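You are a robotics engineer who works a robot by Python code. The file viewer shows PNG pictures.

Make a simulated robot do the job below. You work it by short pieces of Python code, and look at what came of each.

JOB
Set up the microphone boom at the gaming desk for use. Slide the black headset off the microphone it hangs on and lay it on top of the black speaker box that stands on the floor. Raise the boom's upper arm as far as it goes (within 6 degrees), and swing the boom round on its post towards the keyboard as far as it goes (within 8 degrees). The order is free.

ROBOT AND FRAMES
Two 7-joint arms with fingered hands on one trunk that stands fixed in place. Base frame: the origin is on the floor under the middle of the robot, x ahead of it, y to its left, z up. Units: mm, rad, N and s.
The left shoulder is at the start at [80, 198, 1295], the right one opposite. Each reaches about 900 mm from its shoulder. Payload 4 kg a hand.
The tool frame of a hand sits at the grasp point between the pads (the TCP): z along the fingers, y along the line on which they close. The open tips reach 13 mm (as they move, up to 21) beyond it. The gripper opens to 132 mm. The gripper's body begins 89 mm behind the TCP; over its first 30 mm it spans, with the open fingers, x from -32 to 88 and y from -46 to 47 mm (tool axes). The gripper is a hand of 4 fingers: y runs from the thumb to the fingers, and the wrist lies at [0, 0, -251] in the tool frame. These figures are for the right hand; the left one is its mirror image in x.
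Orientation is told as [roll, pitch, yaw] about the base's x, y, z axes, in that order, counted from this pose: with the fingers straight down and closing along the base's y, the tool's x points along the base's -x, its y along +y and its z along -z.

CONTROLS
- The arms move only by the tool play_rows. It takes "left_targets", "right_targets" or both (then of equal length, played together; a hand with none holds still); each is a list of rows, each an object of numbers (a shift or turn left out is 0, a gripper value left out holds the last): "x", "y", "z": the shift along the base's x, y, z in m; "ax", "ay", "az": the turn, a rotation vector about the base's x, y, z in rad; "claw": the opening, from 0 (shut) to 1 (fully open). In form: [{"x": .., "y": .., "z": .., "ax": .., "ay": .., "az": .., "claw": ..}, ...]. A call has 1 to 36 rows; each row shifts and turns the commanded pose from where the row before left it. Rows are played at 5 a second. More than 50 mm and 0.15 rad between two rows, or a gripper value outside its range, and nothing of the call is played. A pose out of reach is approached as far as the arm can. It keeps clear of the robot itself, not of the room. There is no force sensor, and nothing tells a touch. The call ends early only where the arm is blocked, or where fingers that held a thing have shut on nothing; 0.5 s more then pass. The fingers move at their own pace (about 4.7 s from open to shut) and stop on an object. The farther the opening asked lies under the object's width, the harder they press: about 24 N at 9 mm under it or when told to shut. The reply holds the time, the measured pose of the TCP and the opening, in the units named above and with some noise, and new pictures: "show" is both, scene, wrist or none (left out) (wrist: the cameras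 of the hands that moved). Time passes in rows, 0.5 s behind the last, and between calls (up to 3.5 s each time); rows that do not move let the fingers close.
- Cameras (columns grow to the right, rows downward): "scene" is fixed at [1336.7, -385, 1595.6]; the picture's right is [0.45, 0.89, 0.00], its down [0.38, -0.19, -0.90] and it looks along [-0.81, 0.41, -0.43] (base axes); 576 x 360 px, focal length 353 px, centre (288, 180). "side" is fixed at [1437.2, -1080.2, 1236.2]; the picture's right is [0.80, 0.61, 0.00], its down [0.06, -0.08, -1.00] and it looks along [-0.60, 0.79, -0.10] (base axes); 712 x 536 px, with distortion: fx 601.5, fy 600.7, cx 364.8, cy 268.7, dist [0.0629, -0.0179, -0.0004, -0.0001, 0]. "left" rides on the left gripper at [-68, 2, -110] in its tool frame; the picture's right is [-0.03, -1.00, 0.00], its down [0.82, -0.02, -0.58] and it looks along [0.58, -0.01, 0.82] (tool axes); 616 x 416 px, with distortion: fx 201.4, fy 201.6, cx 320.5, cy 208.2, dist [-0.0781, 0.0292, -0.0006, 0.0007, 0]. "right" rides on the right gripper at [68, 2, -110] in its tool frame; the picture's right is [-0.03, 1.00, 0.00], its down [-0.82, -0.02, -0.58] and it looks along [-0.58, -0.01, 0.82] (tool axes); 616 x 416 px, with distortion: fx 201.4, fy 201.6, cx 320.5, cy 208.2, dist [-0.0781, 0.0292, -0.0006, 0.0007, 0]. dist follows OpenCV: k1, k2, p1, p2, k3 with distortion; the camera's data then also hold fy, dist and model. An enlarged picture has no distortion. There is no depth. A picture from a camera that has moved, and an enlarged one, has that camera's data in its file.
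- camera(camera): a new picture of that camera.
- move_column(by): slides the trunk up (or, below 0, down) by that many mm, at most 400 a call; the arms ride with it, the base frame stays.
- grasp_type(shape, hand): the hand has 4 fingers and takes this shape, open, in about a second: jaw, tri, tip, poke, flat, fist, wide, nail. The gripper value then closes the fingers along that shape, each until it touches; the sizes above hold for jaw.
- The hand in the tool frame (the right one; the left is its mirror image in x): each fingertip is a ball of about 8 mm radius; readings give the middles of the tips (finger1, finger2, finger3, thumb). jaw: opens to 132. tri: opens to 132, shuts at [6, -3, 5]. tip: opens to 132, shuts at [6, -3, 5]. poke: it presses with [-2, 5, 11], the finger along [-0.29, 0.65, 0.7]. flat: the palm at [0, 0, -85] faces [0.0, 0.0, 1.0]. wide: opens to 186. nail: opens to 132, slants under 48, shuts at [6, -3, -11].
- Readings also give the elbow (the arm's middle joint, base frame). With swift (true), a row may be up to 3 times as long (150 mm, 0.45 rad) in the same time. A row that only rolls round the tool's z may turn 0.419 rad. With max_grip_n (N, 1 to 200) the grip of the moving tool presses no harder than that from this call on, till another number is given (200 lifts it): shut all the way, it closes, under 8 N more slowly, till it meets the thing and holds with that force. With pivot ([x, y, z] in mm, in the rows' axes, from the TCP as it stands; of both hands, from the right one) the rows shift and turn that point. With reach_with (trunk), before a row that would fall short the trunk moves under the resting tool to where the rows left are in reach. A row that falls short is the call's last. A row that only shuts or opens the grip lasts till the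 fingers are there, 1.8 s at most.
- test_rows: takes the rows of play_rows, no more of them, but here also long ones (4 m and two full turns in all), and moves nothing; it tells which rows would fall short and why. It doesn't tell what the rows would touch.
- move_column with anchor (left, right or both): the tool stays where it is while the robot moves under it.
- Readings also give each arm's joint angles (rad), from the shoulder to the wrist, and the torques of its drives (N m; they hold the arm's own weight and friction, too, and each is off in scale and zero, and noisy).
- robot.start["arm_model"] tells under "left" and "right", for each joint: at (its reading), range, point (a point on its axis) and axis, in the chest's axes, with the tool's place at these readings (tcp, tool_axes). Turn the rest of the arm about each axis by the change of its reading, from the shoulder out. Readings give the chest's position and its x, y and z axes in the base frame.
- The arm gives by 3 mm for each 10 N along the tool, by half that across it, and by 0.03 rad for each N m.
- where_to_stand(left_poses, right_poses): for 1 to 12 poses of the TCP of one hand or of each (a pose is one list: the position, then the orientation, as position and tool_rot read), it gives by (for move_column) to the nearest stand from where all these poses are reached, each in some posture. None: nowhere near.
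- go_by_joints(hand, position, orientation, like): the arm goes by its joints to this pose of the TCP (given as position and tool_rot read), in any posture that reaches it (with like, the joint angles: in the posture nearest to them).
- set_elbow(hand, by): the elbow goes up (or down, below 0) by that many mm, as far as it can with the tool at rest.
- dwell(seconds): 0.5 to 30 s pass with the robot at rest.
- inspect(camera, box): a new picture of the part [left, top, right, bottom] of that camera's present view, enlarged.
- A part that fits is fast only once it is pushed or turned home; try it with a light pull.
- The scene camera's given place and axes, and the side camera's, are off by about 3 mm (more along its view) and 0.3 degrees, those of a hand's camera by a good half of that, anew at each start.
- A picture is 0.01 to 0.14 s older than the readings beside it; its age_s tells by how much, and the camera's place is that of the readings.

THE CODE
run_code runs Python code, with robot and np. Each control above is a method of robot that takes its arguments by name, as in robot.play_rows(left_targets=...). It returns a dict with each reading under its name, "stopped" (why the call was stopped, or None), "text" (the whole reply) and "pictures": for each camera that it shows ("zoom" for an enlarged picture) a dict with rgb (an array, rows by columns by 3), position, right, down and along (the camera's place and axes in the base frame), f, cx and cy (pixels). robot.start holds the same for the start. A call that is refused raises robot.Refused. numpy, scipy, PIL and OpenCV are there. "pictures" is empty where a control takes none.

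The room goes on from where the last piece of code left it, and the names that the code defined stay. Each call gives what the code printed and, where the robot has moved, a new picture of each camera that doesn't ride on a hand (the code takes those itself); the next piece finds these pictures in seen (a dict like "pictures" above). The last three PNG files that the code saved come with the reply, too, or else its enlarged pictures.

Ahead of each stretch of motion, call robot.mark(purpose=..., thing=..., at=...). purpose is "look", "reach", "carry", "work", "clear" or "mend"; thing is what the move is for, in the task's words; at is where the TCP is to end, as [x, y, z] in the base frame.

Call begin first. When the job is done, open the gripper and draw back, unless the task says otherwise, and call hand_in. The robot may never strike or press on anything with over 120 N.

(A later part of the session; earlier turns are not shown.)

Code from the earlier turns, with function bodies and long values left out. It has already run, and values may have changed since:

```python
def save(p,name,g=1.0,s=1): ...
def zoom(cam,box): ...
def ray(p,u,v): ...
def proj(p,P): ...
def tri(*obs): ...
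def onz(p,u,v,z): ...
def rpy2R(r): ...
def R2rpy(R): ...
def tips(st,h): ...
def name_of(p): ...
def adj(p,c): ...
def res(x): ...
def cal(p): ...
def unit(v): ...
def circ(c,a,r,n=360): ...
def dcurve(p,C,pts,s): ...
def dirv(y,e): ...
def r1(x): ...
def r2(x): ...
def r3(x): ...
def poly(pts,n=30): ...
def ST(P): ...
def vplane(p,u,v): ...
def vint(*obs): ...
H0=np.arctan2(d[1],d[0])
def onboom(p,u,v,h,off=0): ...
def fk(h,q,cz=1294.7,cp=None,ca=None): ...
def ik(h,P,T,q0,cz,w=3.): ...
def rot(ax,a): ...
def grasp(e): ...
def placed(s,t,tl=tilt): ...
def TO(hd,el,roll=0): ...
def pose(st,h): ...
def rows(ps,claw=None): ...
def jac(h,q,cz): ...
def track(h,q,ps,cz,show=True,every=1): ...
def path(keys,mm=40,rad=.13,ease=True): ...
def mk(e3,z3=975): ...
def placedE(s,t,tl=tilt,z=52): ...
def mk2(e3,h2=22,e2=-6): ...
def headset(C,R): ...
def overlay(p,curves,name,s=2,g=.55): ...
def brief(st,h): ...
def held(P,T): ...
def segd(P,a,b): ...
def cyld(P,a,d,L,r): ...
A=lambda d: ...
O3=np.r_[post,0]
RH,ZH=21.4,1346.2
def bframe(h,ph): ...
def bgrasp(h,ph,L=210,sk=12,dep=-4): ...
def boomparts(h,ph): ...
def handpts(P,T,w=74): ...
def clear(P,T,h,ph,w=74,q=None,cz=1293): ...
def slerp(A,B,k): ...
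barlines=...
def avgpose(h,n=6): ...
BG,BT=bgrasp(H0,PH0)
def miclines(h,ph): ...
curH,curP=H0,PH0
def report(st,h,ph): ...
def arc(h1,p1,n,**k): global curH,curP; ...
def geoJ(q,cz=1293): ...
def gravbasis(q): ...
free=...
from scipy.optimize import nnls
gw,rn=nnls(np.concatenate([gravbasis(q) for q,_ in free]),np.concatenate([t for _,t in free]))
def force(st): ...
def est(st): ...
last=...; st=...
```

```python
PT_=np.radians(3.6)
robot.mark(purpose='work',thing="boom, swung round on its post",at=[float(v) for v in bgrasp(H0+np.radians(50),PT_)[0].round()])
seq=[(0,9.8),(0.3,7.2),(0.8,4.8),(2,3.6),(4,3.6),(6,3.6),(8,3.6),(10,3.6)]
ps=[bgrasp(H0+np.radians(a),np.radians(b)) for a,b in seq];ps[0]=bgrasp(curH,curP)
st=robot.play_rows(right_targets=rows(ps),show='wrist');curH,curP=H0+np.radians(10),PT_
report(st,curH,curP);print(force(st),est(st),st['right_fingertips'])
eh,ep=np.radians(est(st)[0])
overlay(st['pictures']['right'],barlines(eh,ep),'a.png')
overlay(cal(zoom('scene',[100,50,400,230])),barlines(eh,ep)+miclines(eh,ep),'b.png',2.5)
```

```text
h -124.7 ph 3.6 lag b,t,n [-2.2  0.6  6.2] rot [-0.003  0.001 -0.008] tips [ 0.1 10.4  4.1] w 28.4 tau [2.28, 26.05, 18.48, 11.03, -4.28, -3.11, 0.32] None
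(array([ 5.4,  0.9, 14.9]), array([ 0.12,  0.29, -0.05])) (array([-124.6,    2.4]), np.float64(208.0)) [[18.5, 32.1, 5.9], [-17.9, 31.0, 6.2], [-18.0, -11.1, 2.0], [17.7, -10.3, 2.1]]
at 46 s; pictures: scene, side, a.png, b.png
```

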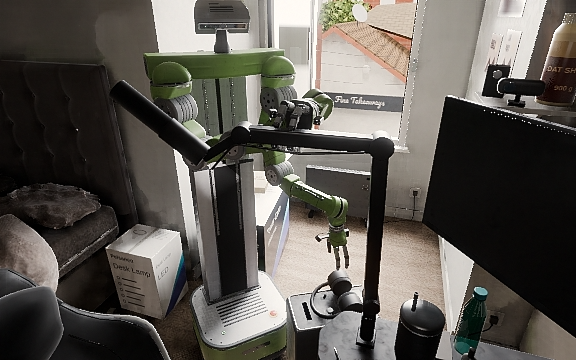

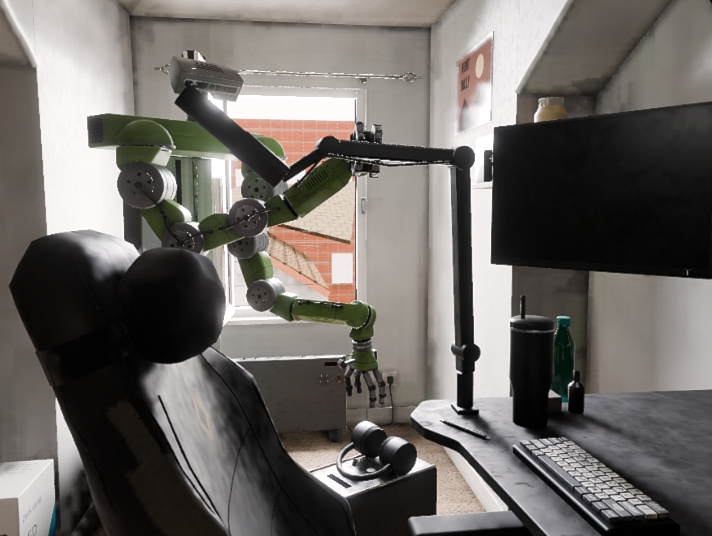

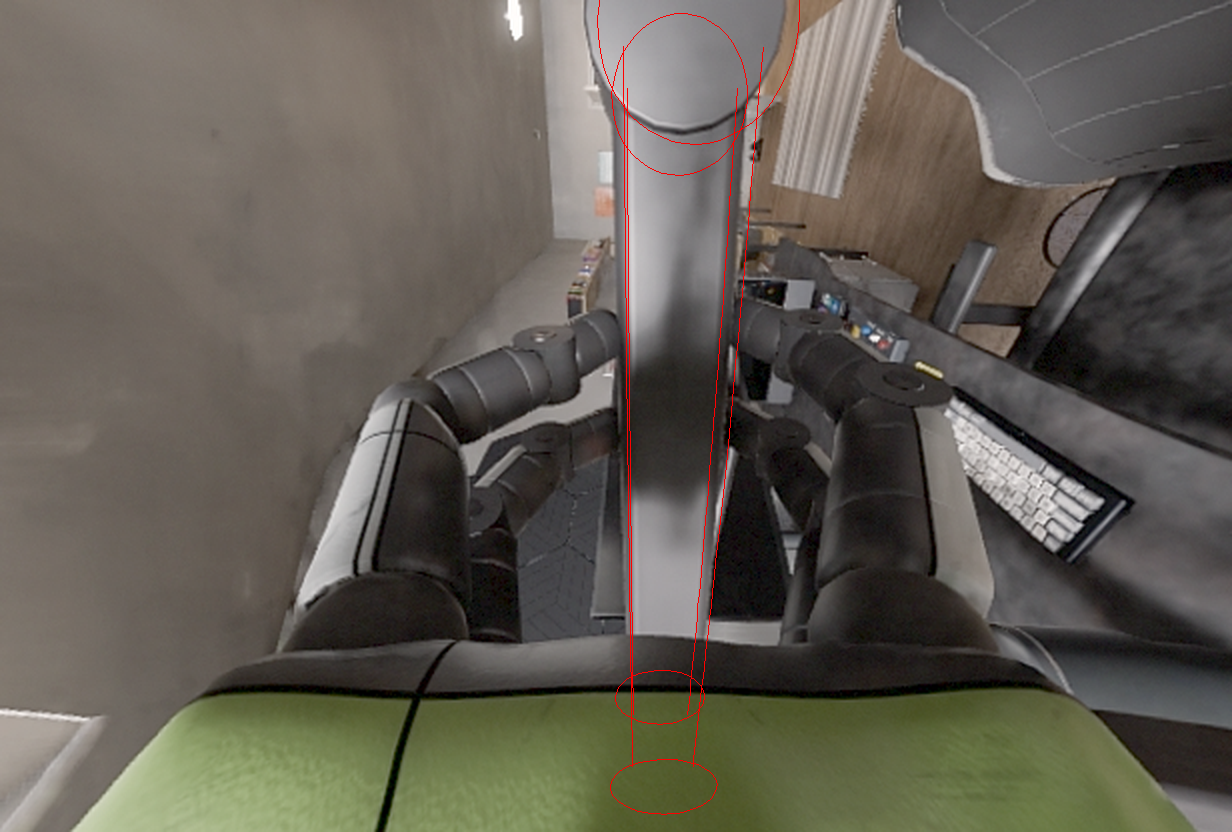

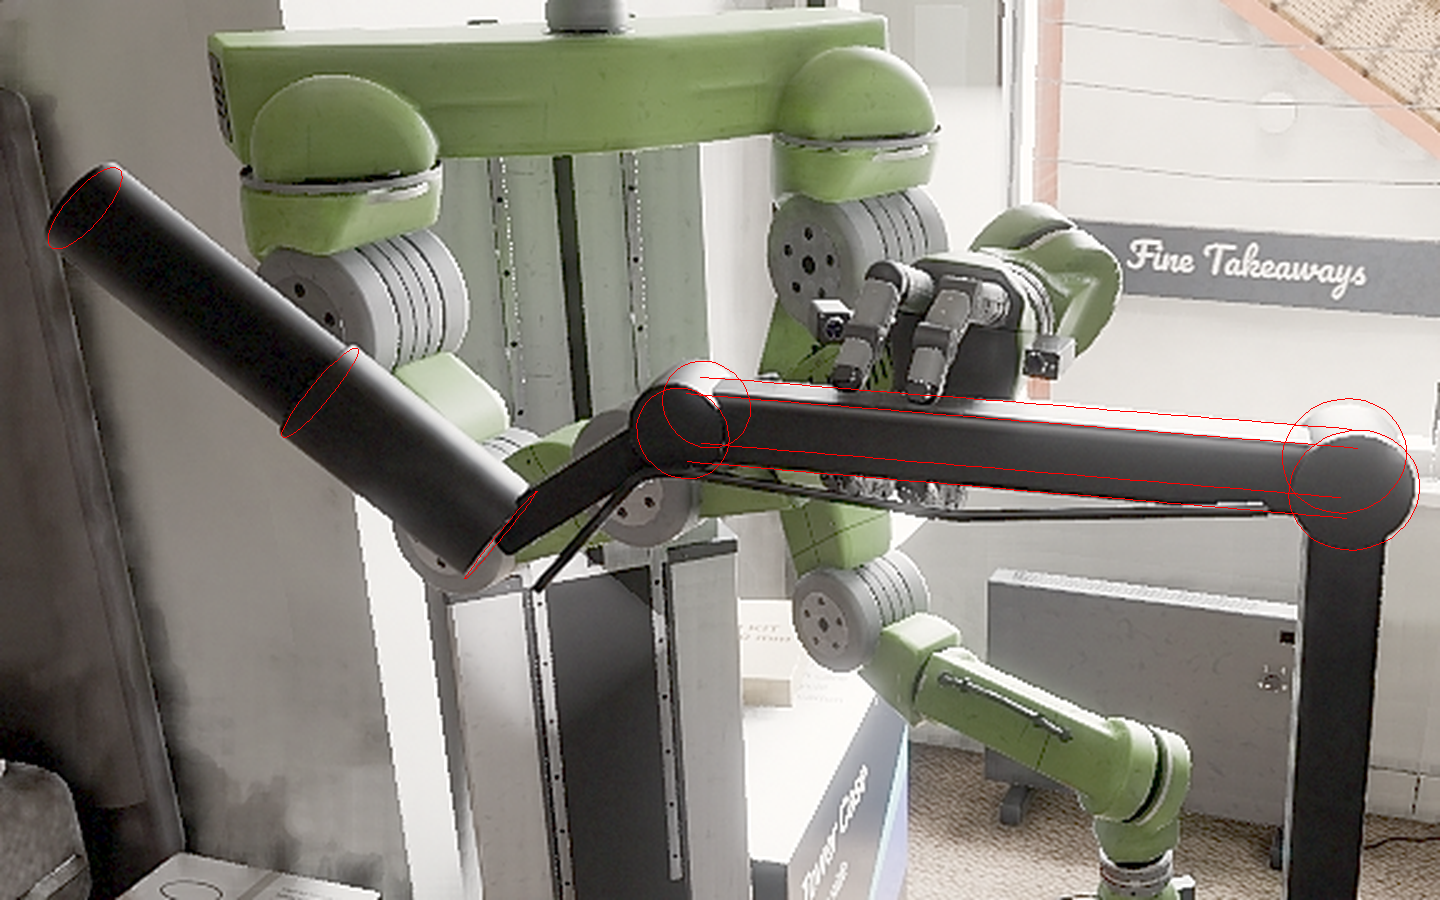

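```python
lasth=est(st)[0][0]
print(robot.test_rows(right_targets=rows([bgrasp(curH,curP)]+[bgrasp(H0+np.radians(a),np.radians(2.6)) for a in range(12,72,2)]))['text'][:250])
for i in range(7):
    st=arc(curH+np.radians(7),np.radians(2.6),3);report(st,curH,curP);F=force(st);e=est(st);print('   F',F,'est',e,st['right_joint angles'])
    prog=e[0][0]-lasth;lasth=e[0][0]
    if st['stopped'] or F[0][1]>10 or prog<5.5: break
eh,ep=np.radians(est(st)[0])
overlay(robot.camera(camera='right')['pictures']['right'],barlines(eh,ep),'a.png')
overlay(cal(robot.camera(camera='scene')['pictures']['scene']),barlines(eh,ep)+miclines(eh,ep),'b.png',2.5)
overlay(cal(zoom('side',[170,10,500,240])),barlines(eh,ep)+miclines(eh,ep),'c.png',2)
```

```text
right hand would fall short: row 27, 28, 29, 30 (row 27: joint 5 at its end (1 is at the shoulder); short by 6.0 mm and 0.035 rad; another posture of the arm reaches the last pose; with reach_with the robot looks for a place from which the rows are i
h -117.7 ph 2.6 lag b,t,n [-2.1 -1.6  9. ] rot [ 0.005  0.002 -0.013] tips [-0.3  8.6  4.4] w 28.1 tau [2.99, 22.51, 15.57, 9.2, -2.64, -1.43, 0.51] None
   F (array([4.6, 2.1, 8.5]), array([-0.04,  0.52, -0.18])) est (array([-118. ,    2.7]), np.float64(207.9)) [-0.581, 0.489, 1.204, 0.546, 1.274, 1.588, 0.361]
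h -110.7 ph 2.6 lag b,t,n [-1.4 -1.2  8.4] rot [ 0.002  0.004 -0.012] tips [-0.3  8.6  4.4] w 28.1 tau [3.17, 22.04, 16.41, 9.9, -2.32, -1.66, 0.39] None
   F (array([5. , 2. , 9.4]), array([-0.15,  0.43,  0.07])) est (array([-110.9,    2.6]), np.float64(208.5)) [-0.511, 0.428, 1.244, 0.597, 1.48, 1.417, 0.358]
h -103.7 ph 2.6 lag b,t,n [-1.7 -1.1  7. ] rot [ 0.007  0.004 -0.012] tips [-0.2  8.6  4.2] w 28.6 tau [3.25, 22.26, 17.13, 10.49, -1.97, -1.88, 0.44] None
   F (array([ 4.9,  2.1, 10. ]), array([-0.11,  0.47,  0.19])) est (array([-103.9,    2.2]), np.float64(208.3)) [-0.436, 0.4, 1.26, 0.623, 1.698, 1.248, 0.342]
h -96.7 ph 2.6 lag b,t,n [-0.9 -0.9  9.2] rot [ 0.006 -0.001 -0.012] tips [-0.2  8.2  4.5] w 28.2 tau [2.59, 20.61, 15.3, 9.24, -0.96, -1.23, 0.4] None
   F (array([3.9, 1.2, 7. ]), array([-0.26,  0.47,  0.25])) est (array([-96.8,   2.9]), np.float64(209.1)) [-0.358, 0.405, 1.257, 0.616, 1.937, 1.086, 0.298]
h -89.7 ph 2.6 lag b,t,n [-2.6 -1.3  6.9] rot [ 0.003  0.001 -0.012] tips [-0.1  7.6  4.4] w 28.4 tau [2.21, 18.76, 12.73, 7.36, -0.34, -0.63, 0.3] None
   F (array([3. , 2.2, 3.4]), array([-0.27,  0.37,  0.18])) est (array([-90. ,   2.4]), np.float64(207.4)) [-0.283, 0.45, 1.23, 0.574, 2.182, 0.939, 0.225]
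h -82.7 ph 2.6 lag b,t,n [-1.  -0.4  7.9] rot [-0.001  0.008 -0.015] tips [-0.4  7.8  4.3] w 28.4 tau [3.12, 20.83, 14.05, 8.45, -0.49, -1.16, 0.23] None
   F (array([4.4, 1.9, 5. ]), array([-0.18,  0.28,  0.22])) est (array([-82.7,   2.6]), np.float64(208.8)) [-0.216, 0.525, 1.183, 0.506, 2.443, 0.805, 0.117]
h -75.7 ph 2.6 lag b,t,n [-1.3 -1.3  7.8] rot [ 0.002  0.003 -0.017] tips [-0.2  7.5  4.5] w 28.4 tau [3.06, 20.91, 14.17, 8.96, -0.13, -1.09, 0.27] None
   F (array([ 3.4, -5. ,  3.2]), array([0.03, 0.28, 0.3 ])) est (array([-75.9,   2.7]), np.float64(208.7)) [-0.155, 0.621, 1.112, 0.422, 2.749, 0.677, -0.051]
at 53 s; pictures: scene, side, a.png, b.png, c.png
```

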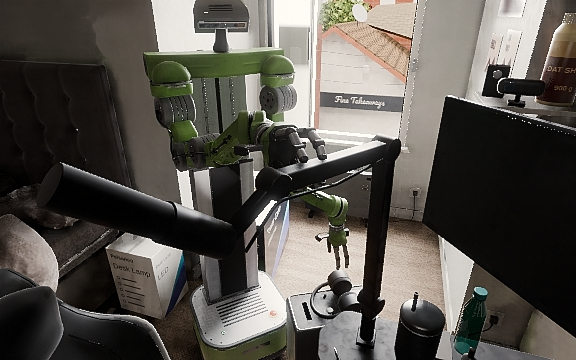

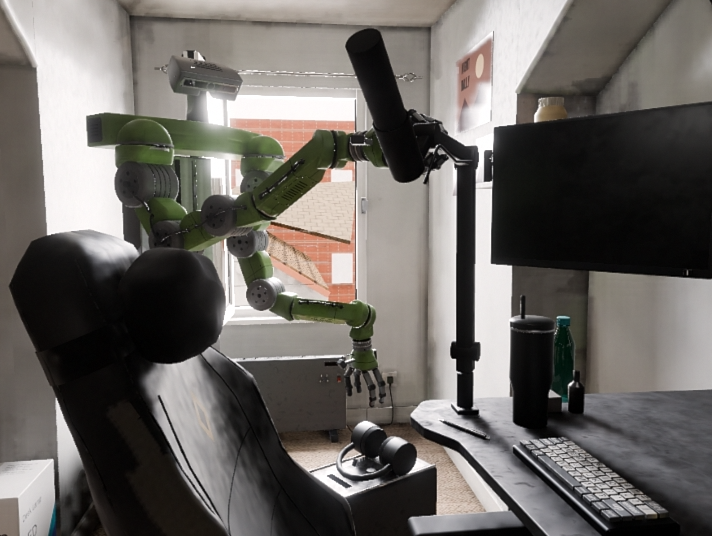

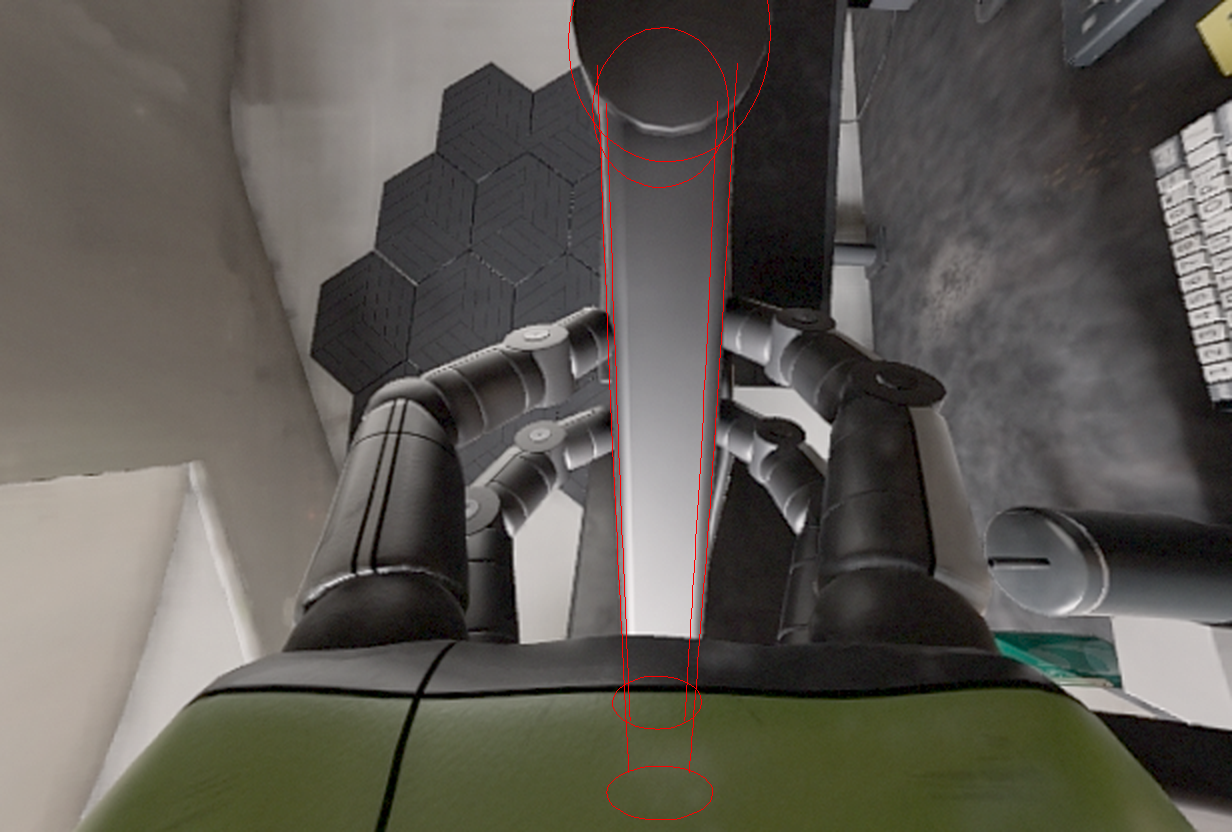

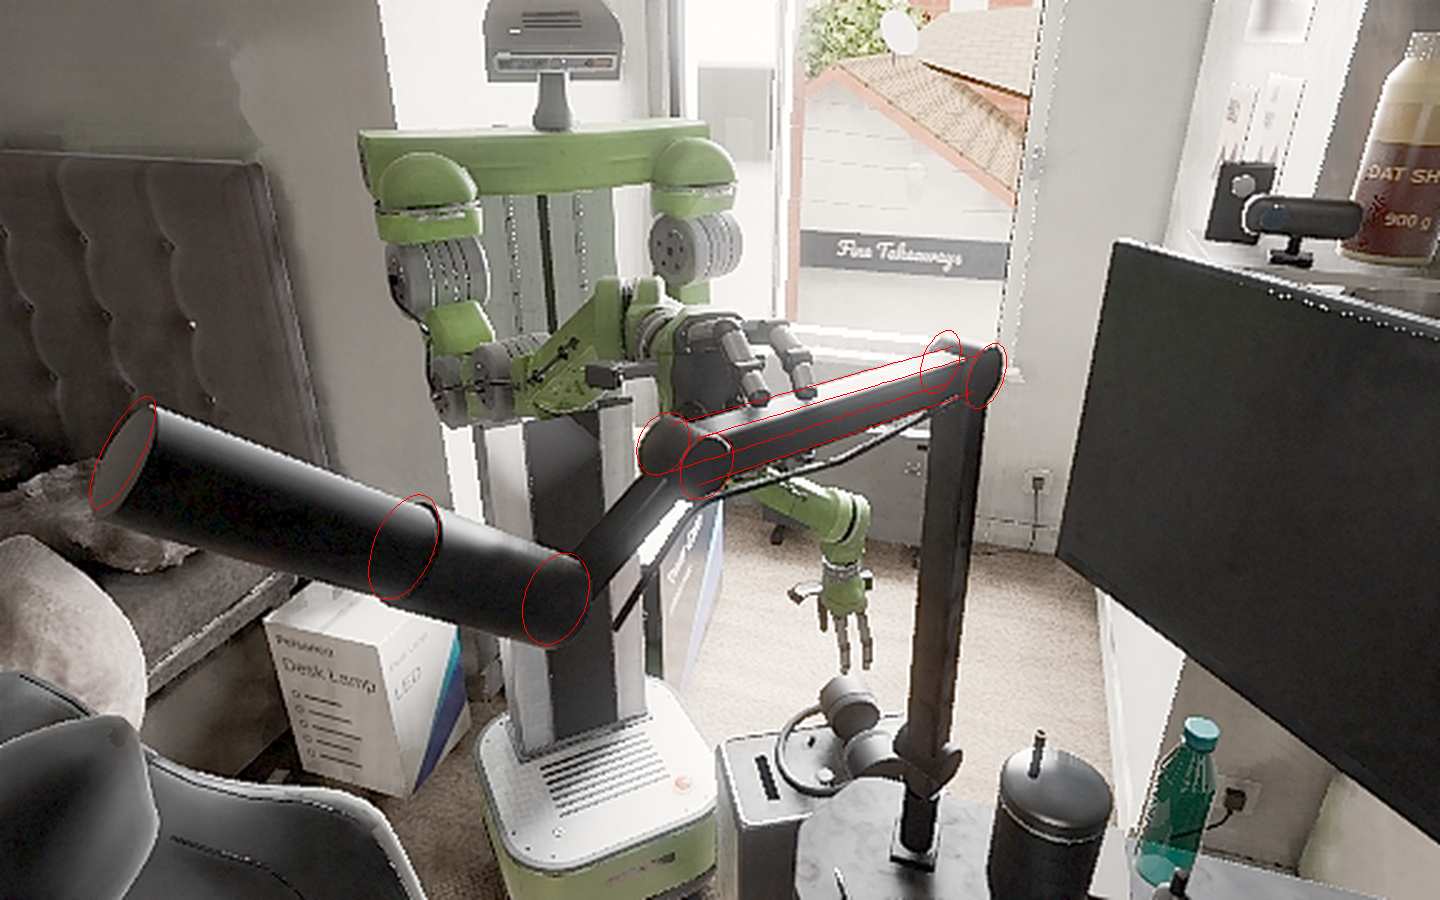

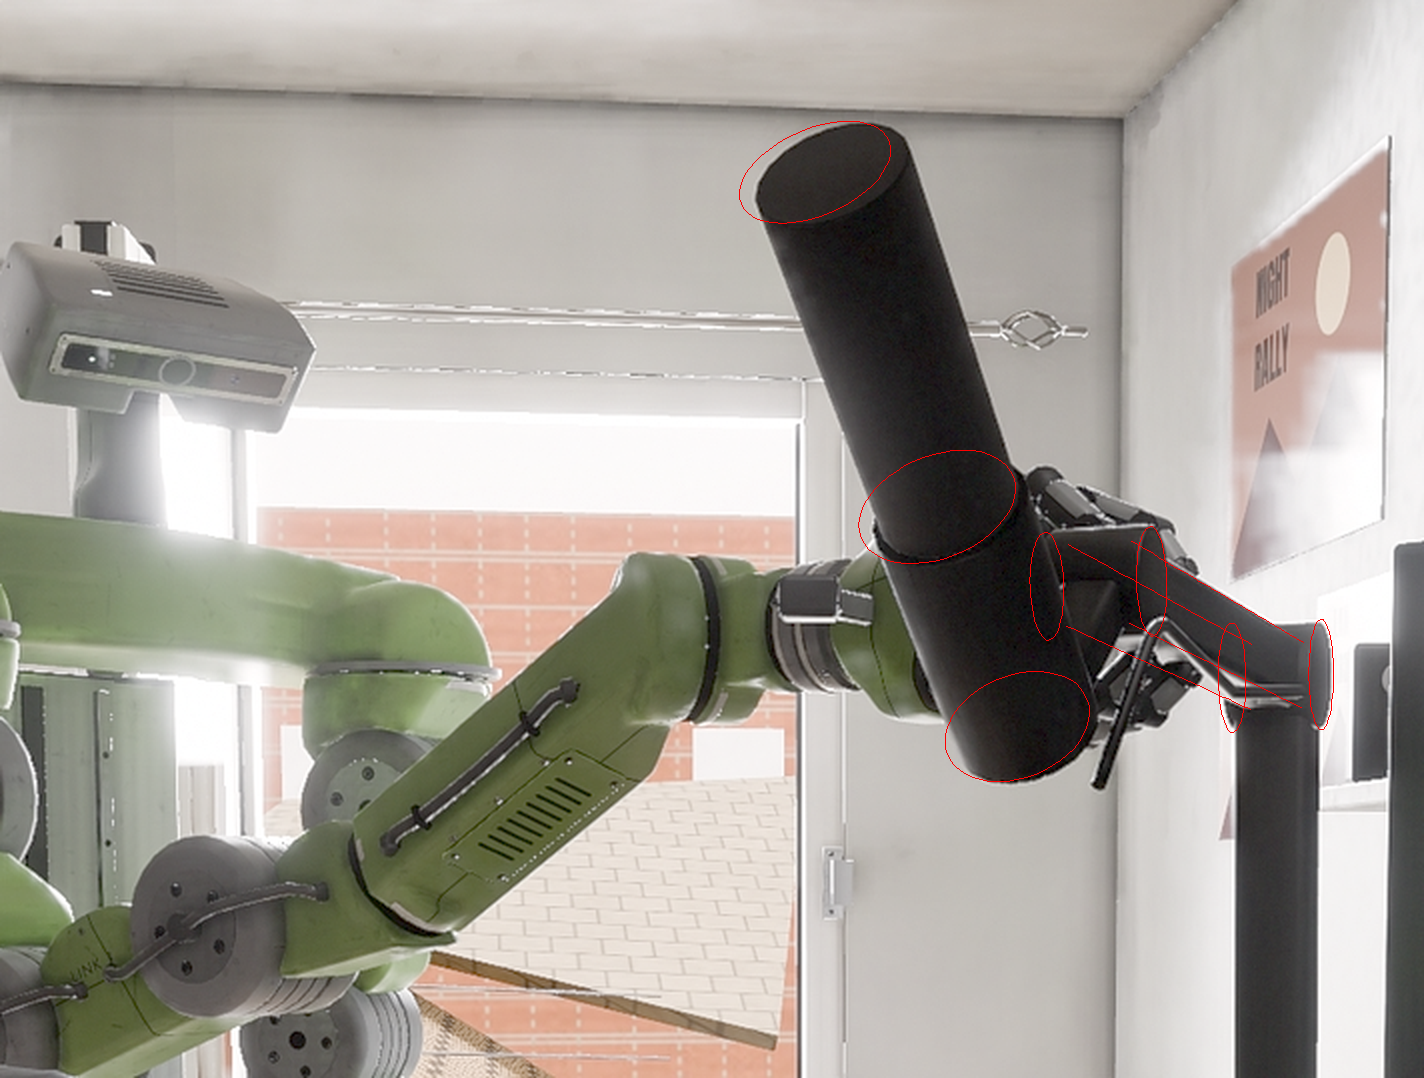

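```python
Tfix=bgrasp(curH,curP)[1];cmdR=bgrasp(curH,curP)
def fixpose(h,T=None,L=210):
    P,Tn=bgrasp(h,np.radians(2.6),L);T=Tfix if T is None else T;return P+Tn[:,2]*4.5-T[:,2]*4.5,T
print(robot.test_rows(right_targets=rows([cmdR]+[fixpose(H0+np.radians(a)) for a in range(61,100,2)]))['text'][:250])
for i in range(2):
    h1=curH+np.radians(7);ps=[cmdR]+[fixpose(h) for h in np.linspace(curH,h1,4)[1:]]
    st=robot.play_rows(right_targets=rows(ps));cmdR=ps[-1];curH=h1
    report(st,curH,curP);F=force(st);e=est(st);print('   F',F,'est',e,st['right_joint angles'],st['chest position'],st['right_fingertips'])
    prog=e[0][0]-lasth;lasth=e[0][0]
    if st['stopped'] or prog<5.5: break
eh,ep=np.radians(est(st)[0])
overlay(robot.camera(camera='right')['pictures']['right'],[],'a.png')
overlay(cal(zoom('scene',[280,115,420,215])),[],'b.png',2)
overlay(cal(zoom('side',[250,10,580,240])),barlines(eh,ep)+miclines(eh,ep),'c.png',2)
```

```text
right hand would fall short: row 15, 16, 17, 18, 19, 20 (row 15: the arm is stretched; short by 6.0 mm and 0.0 rad; no clear posture reaches the last pose from here; with reach_with the robot looks for a place from which the rows are in reach)
right 
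h -68.7 ph 2.6 lag b,t,n [ -0.9 -24.    8.5] rot [-0.022  0.127 -0.01 ] tips [-0.2  9.   3.9] w 30.4 tau [-2.69, 30.82, 14.55, 9.74, 0.82, -4.63, 0.15] None
   F (array([10.3, 51.2, 18.1]), array([-0.06,  0.2 ,  0.19])) est (array([-74.8,   2.4]), np.float64(210.7)) [-0.164, 0.733, 1.009, 0.368, 2.73, 0.66, -0.019] [-8.9, -3.6, 1296.3] [[17.6, 30.8, 6.4], [-17.9, 30.1, 6.2], [-18.4, -12.7, 1.2], [17.9, -12.4, 1.7]]
at 54 s; pictures: scene, side, a.png, b.png, c.png
```

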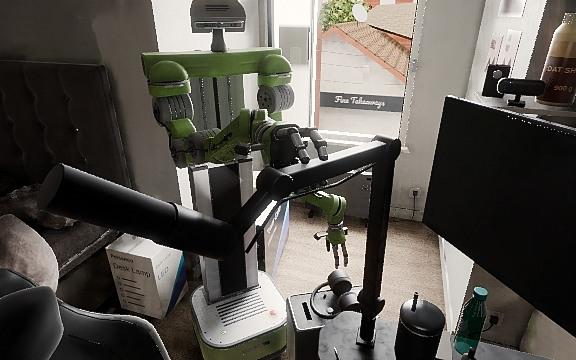

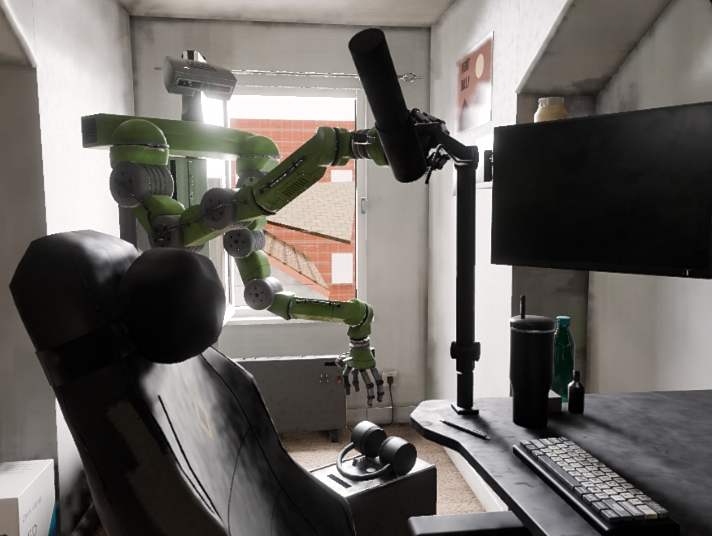

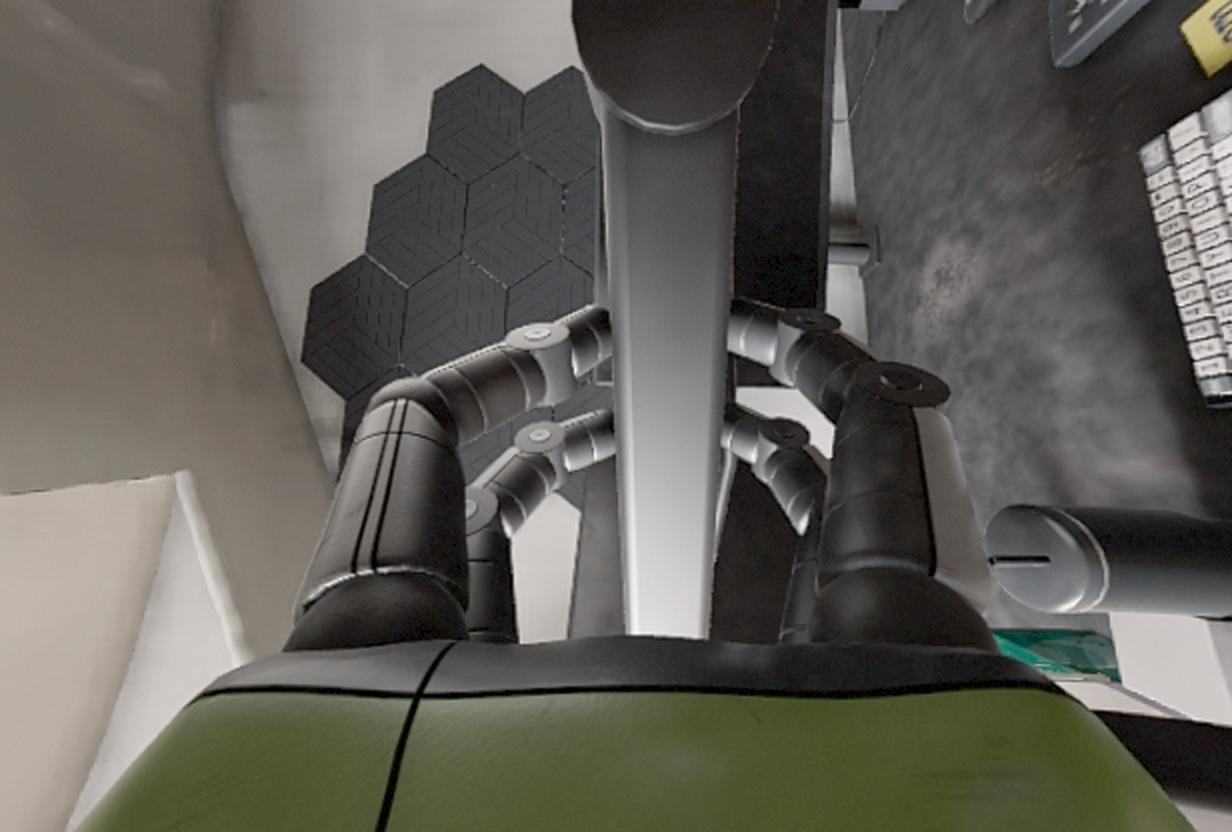

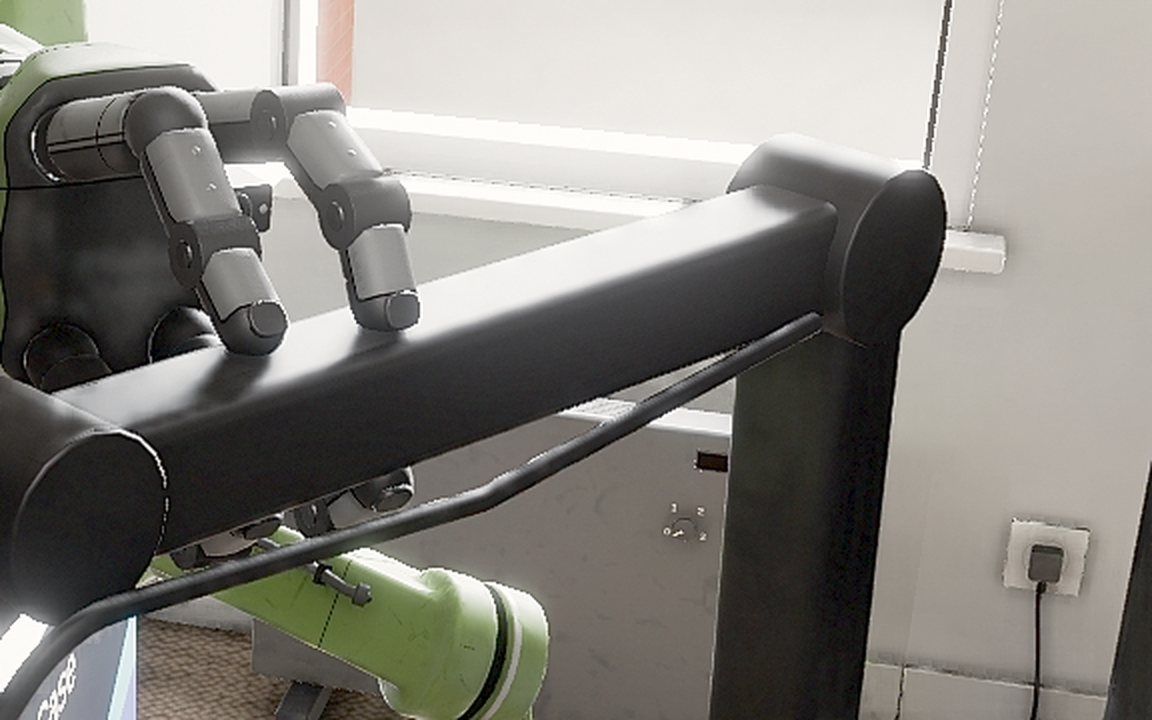

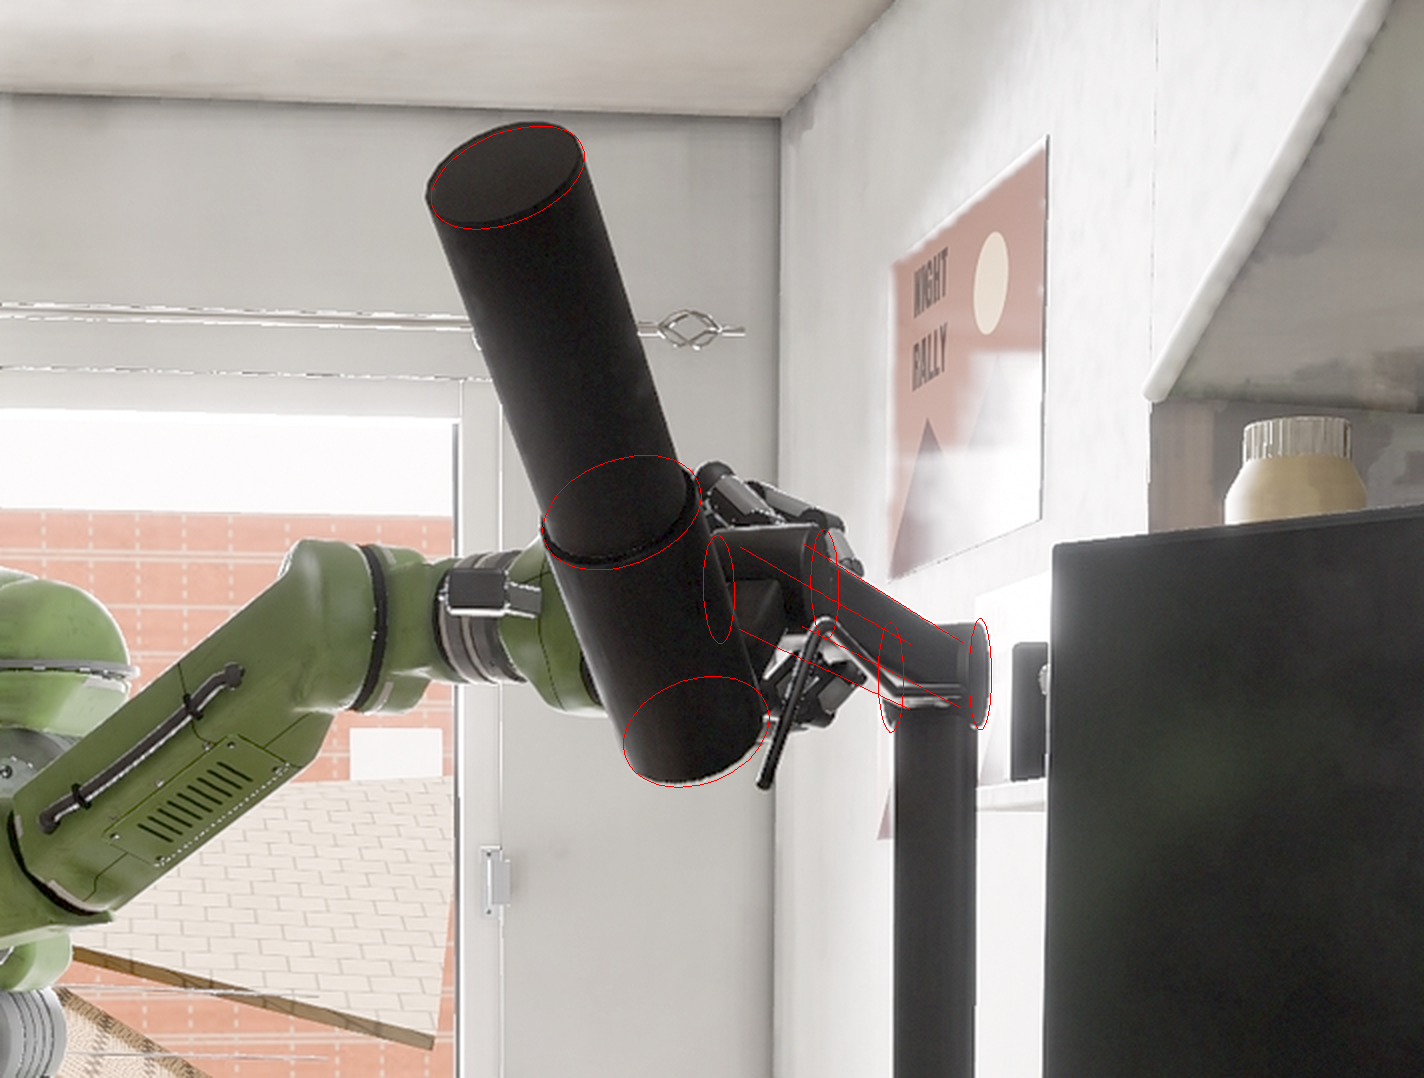

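```python
endR=fixpose(np.radians(-74.8))[0]-Tfix[:,2]*130+np.array([0,-15,0])
robot.mark(purpose='clear',thing="boom's upper arm",at=[float(v) for v in endR.round()])
h1=np.radians(-72.9);ps=[cmdR]+[fixpose(h) for h in np.linspace(curH,h1,4)[1:]]
st=robot.play_rows(right_targets=rows(ps));cmdR=ps[-1];curH=h1
report(st,curH,curP);print('   F',force(st),'est',est(st),st['right_joint angles'],st['chest position'],st['right_fingertips'])
print(robot.test_rows(right_targets=rows(path([cmdR,(endR,Tfix)],mm=25)))['text'][:250])
```

```text
h -72.9 ph 2.6 lag b,t,n [-0.6 -9.5  7.3] rot [-0.014  0.055 -0.009] tips [0.1 7.7 3.4] w 29.7 tau [0.02, 24.92, 14.62, 9.03, 0.19, -2.54, 0.18] None
   F (array([ 3.5, 16.9,  9.4]), array([0.02, 0.19, 0.13])) est (array([-75.4,   2.5]), np.float64(209.9)) [-0.159, 0.668, 1.068, 0.403, 2.74, 0.677, -0.038] [-0.3, -0.2, 1297.4] [[17.8, 29.5, 5.9], [-17.9, 29.2, 4.8], [-17.6, -13.5, 1.4], [18.2, -14.3, 1.4]]
every row is in reach
right fingertips at the last pose, as now bent (base frame): [[742.0, -142.0, 1329.0], [739.0, -106.0, 1327.0], [735.0, -104.0, 1370.0], [737.0, -140.0, 1372.0]]
at 54 s; pictures: scene, side
```

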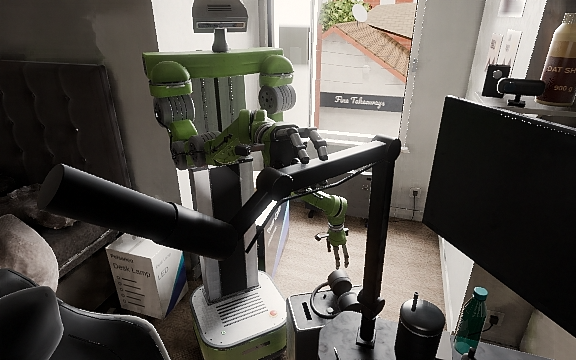

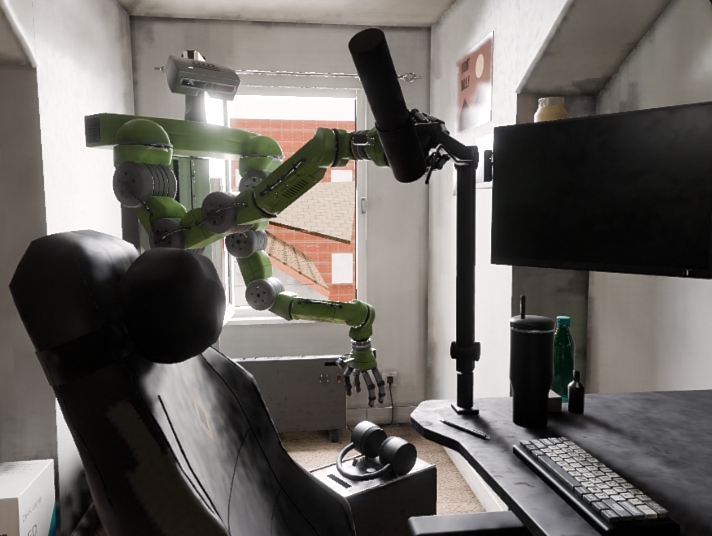

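```python
p9=fixpose(np.radians(-74.3));pb=path([p9,(endR,Tfix)],mm=26)
st=robot.play_rows(right_targets=rows([cmdR,p9])+[dict(claw=.62)]+rows(pb,.8),show='wrist');cmdR=pb[-1];brief(st,'right')
eh,ep=np.radians([-74.8,2.8])
zf=cal(zoom('side',[250,10,580,240]));overlay(zf,barlines(eh,ep)+miclines(eh,ep),'a.png',2)
overlay(st['pictures']['right'],barlines(eh,ep),'b.png')
overlay(zoom('left',[130,0,400,200]),[],'c.png',2,.7)
```

```text
stopped None t 58.4 {'position': [736.1, -123.7, 1356.4], 'tool_rot': [-1.575, 0.047, 1.607], 'gripper_width': 104.4, 'shape': 'jaw', 'fingertips': [[18.0, 60.6, 4.7], [-18.0, 60.9, 4.8], [-18.0, -61.1, 4.7], [17.7, -60.8, 4.2]], 'joint angles': [-0.161, 0.042, 1.487, 0.883, 2.716, 0.981, -0.197], 'joint torques': [0.48, 14.38, 10.87, 5.73, 0.1, -0.47, 0.05], 'elbow': [255.2, -168.5, 1152.6], "joints allow a turn about the tool's z of": [3.316, -2.793]} [2.6, 0.9, 1291.8]
at 58 s; pictures: scene, side, a.png, b.png, c.png
```

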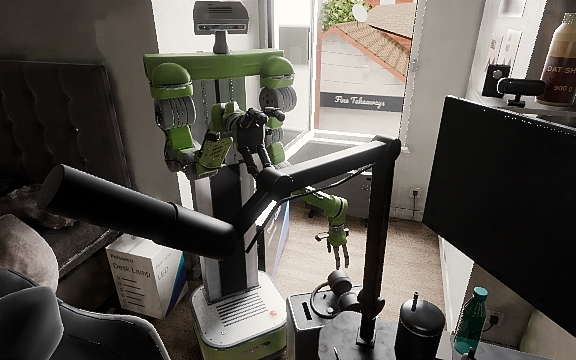

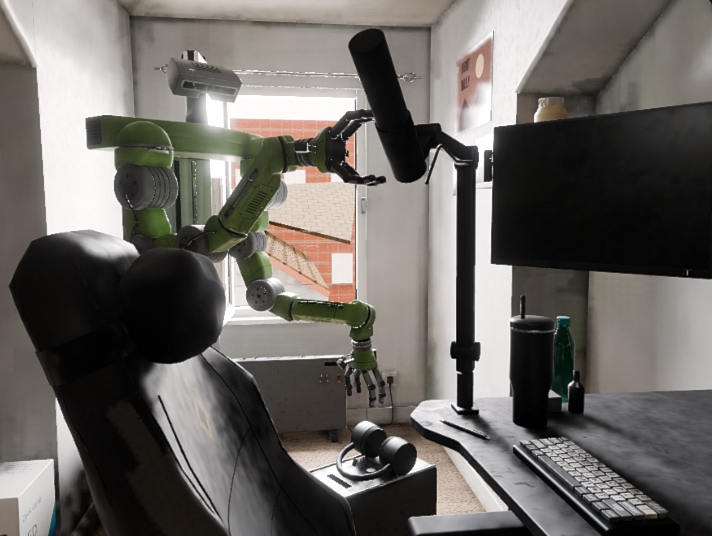

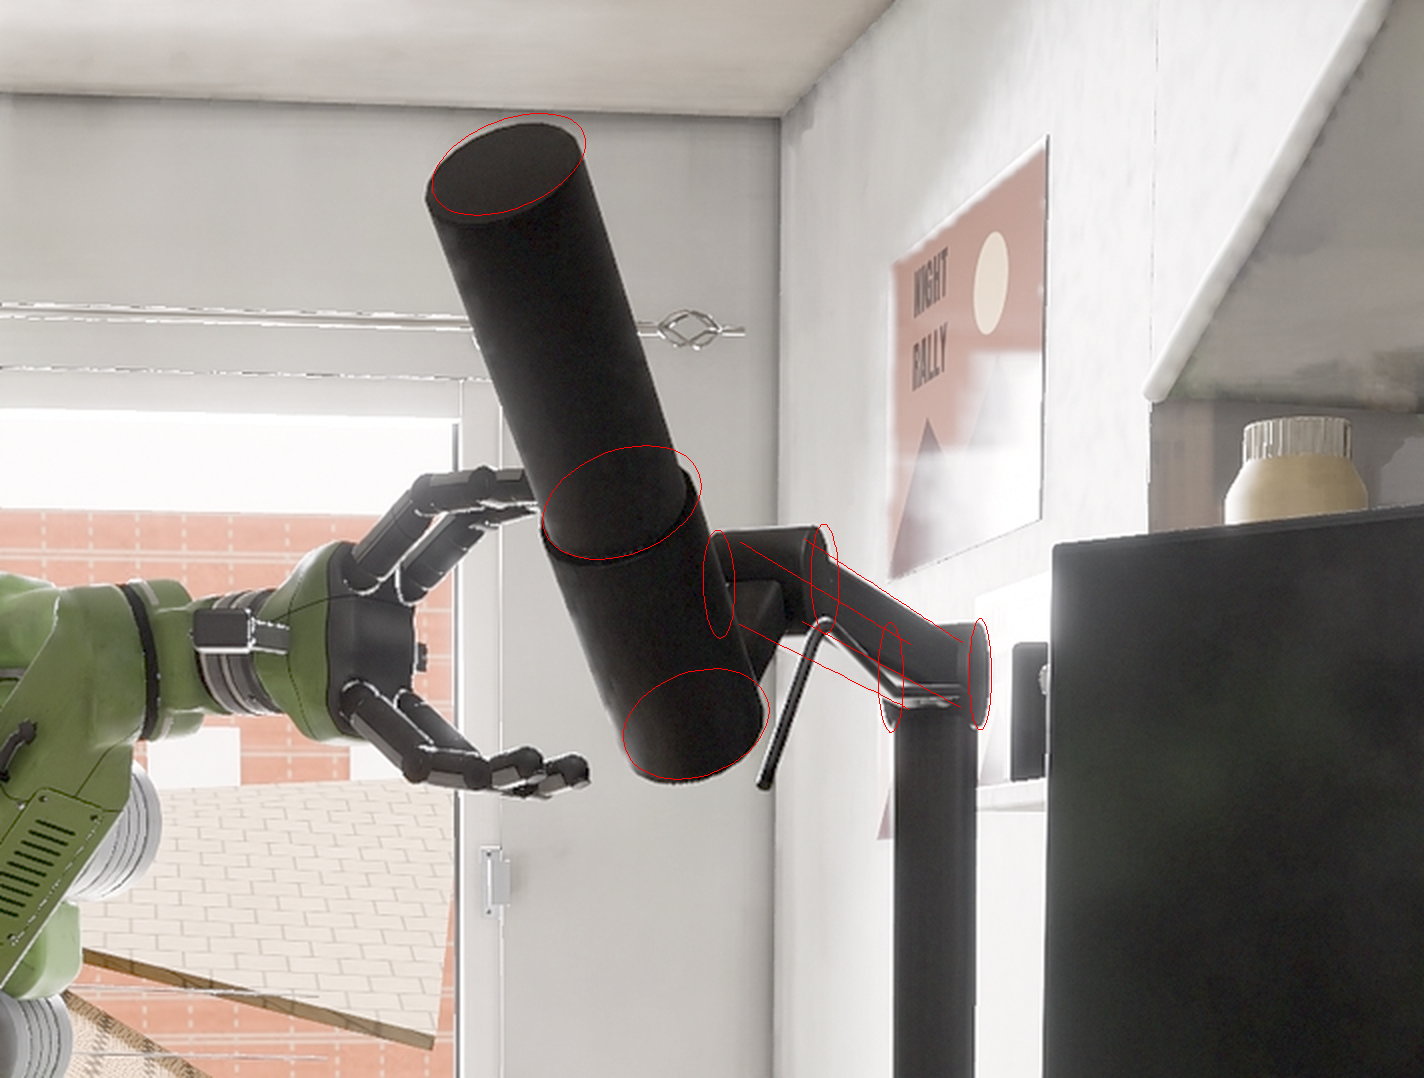

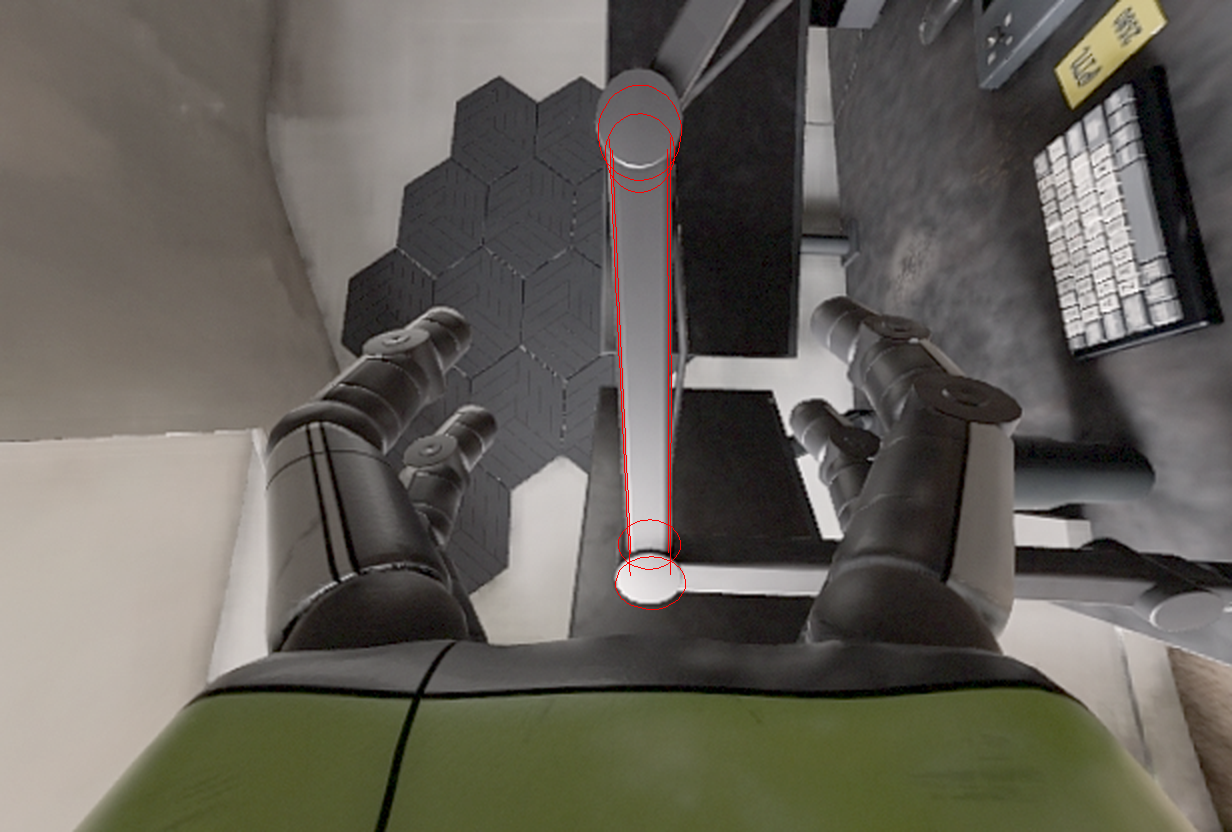

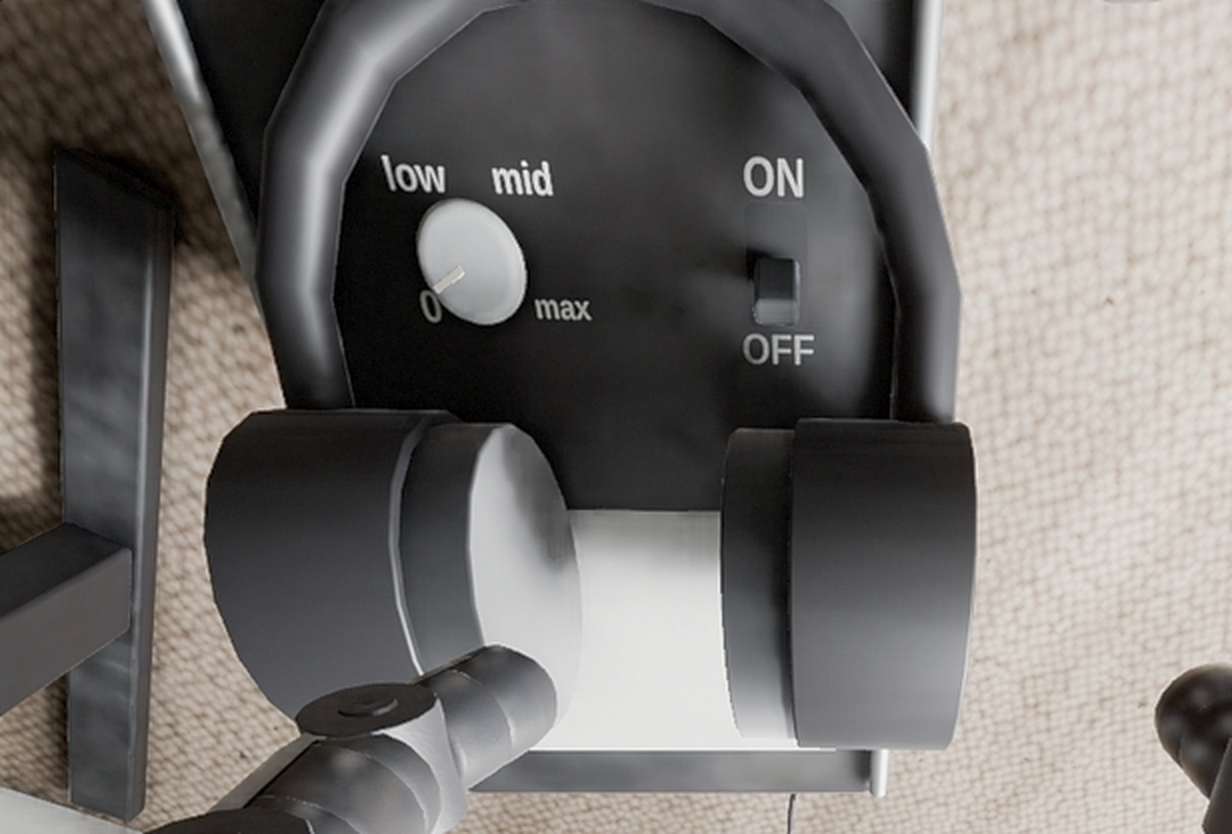

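```python
st=robot.dwell(seconds=3)
zf2=cal(zoom('side',[250,10,580,240]))
def cen(z):
    g=z['rgb'][40:130,190:330].mean(2)<40;y,x=np.nonzero(g);return x.mean().round(2),y.min(),g.sum()
print(cen(zf),cen(zf2))
```

```text
(np.float64(68.54), np.int64(21), np.int64(5003)) (np.float64(68.56), np.int64(21), np.int64(5004))
at 61 s; pictures: scene, side, 129_zoom.png
```

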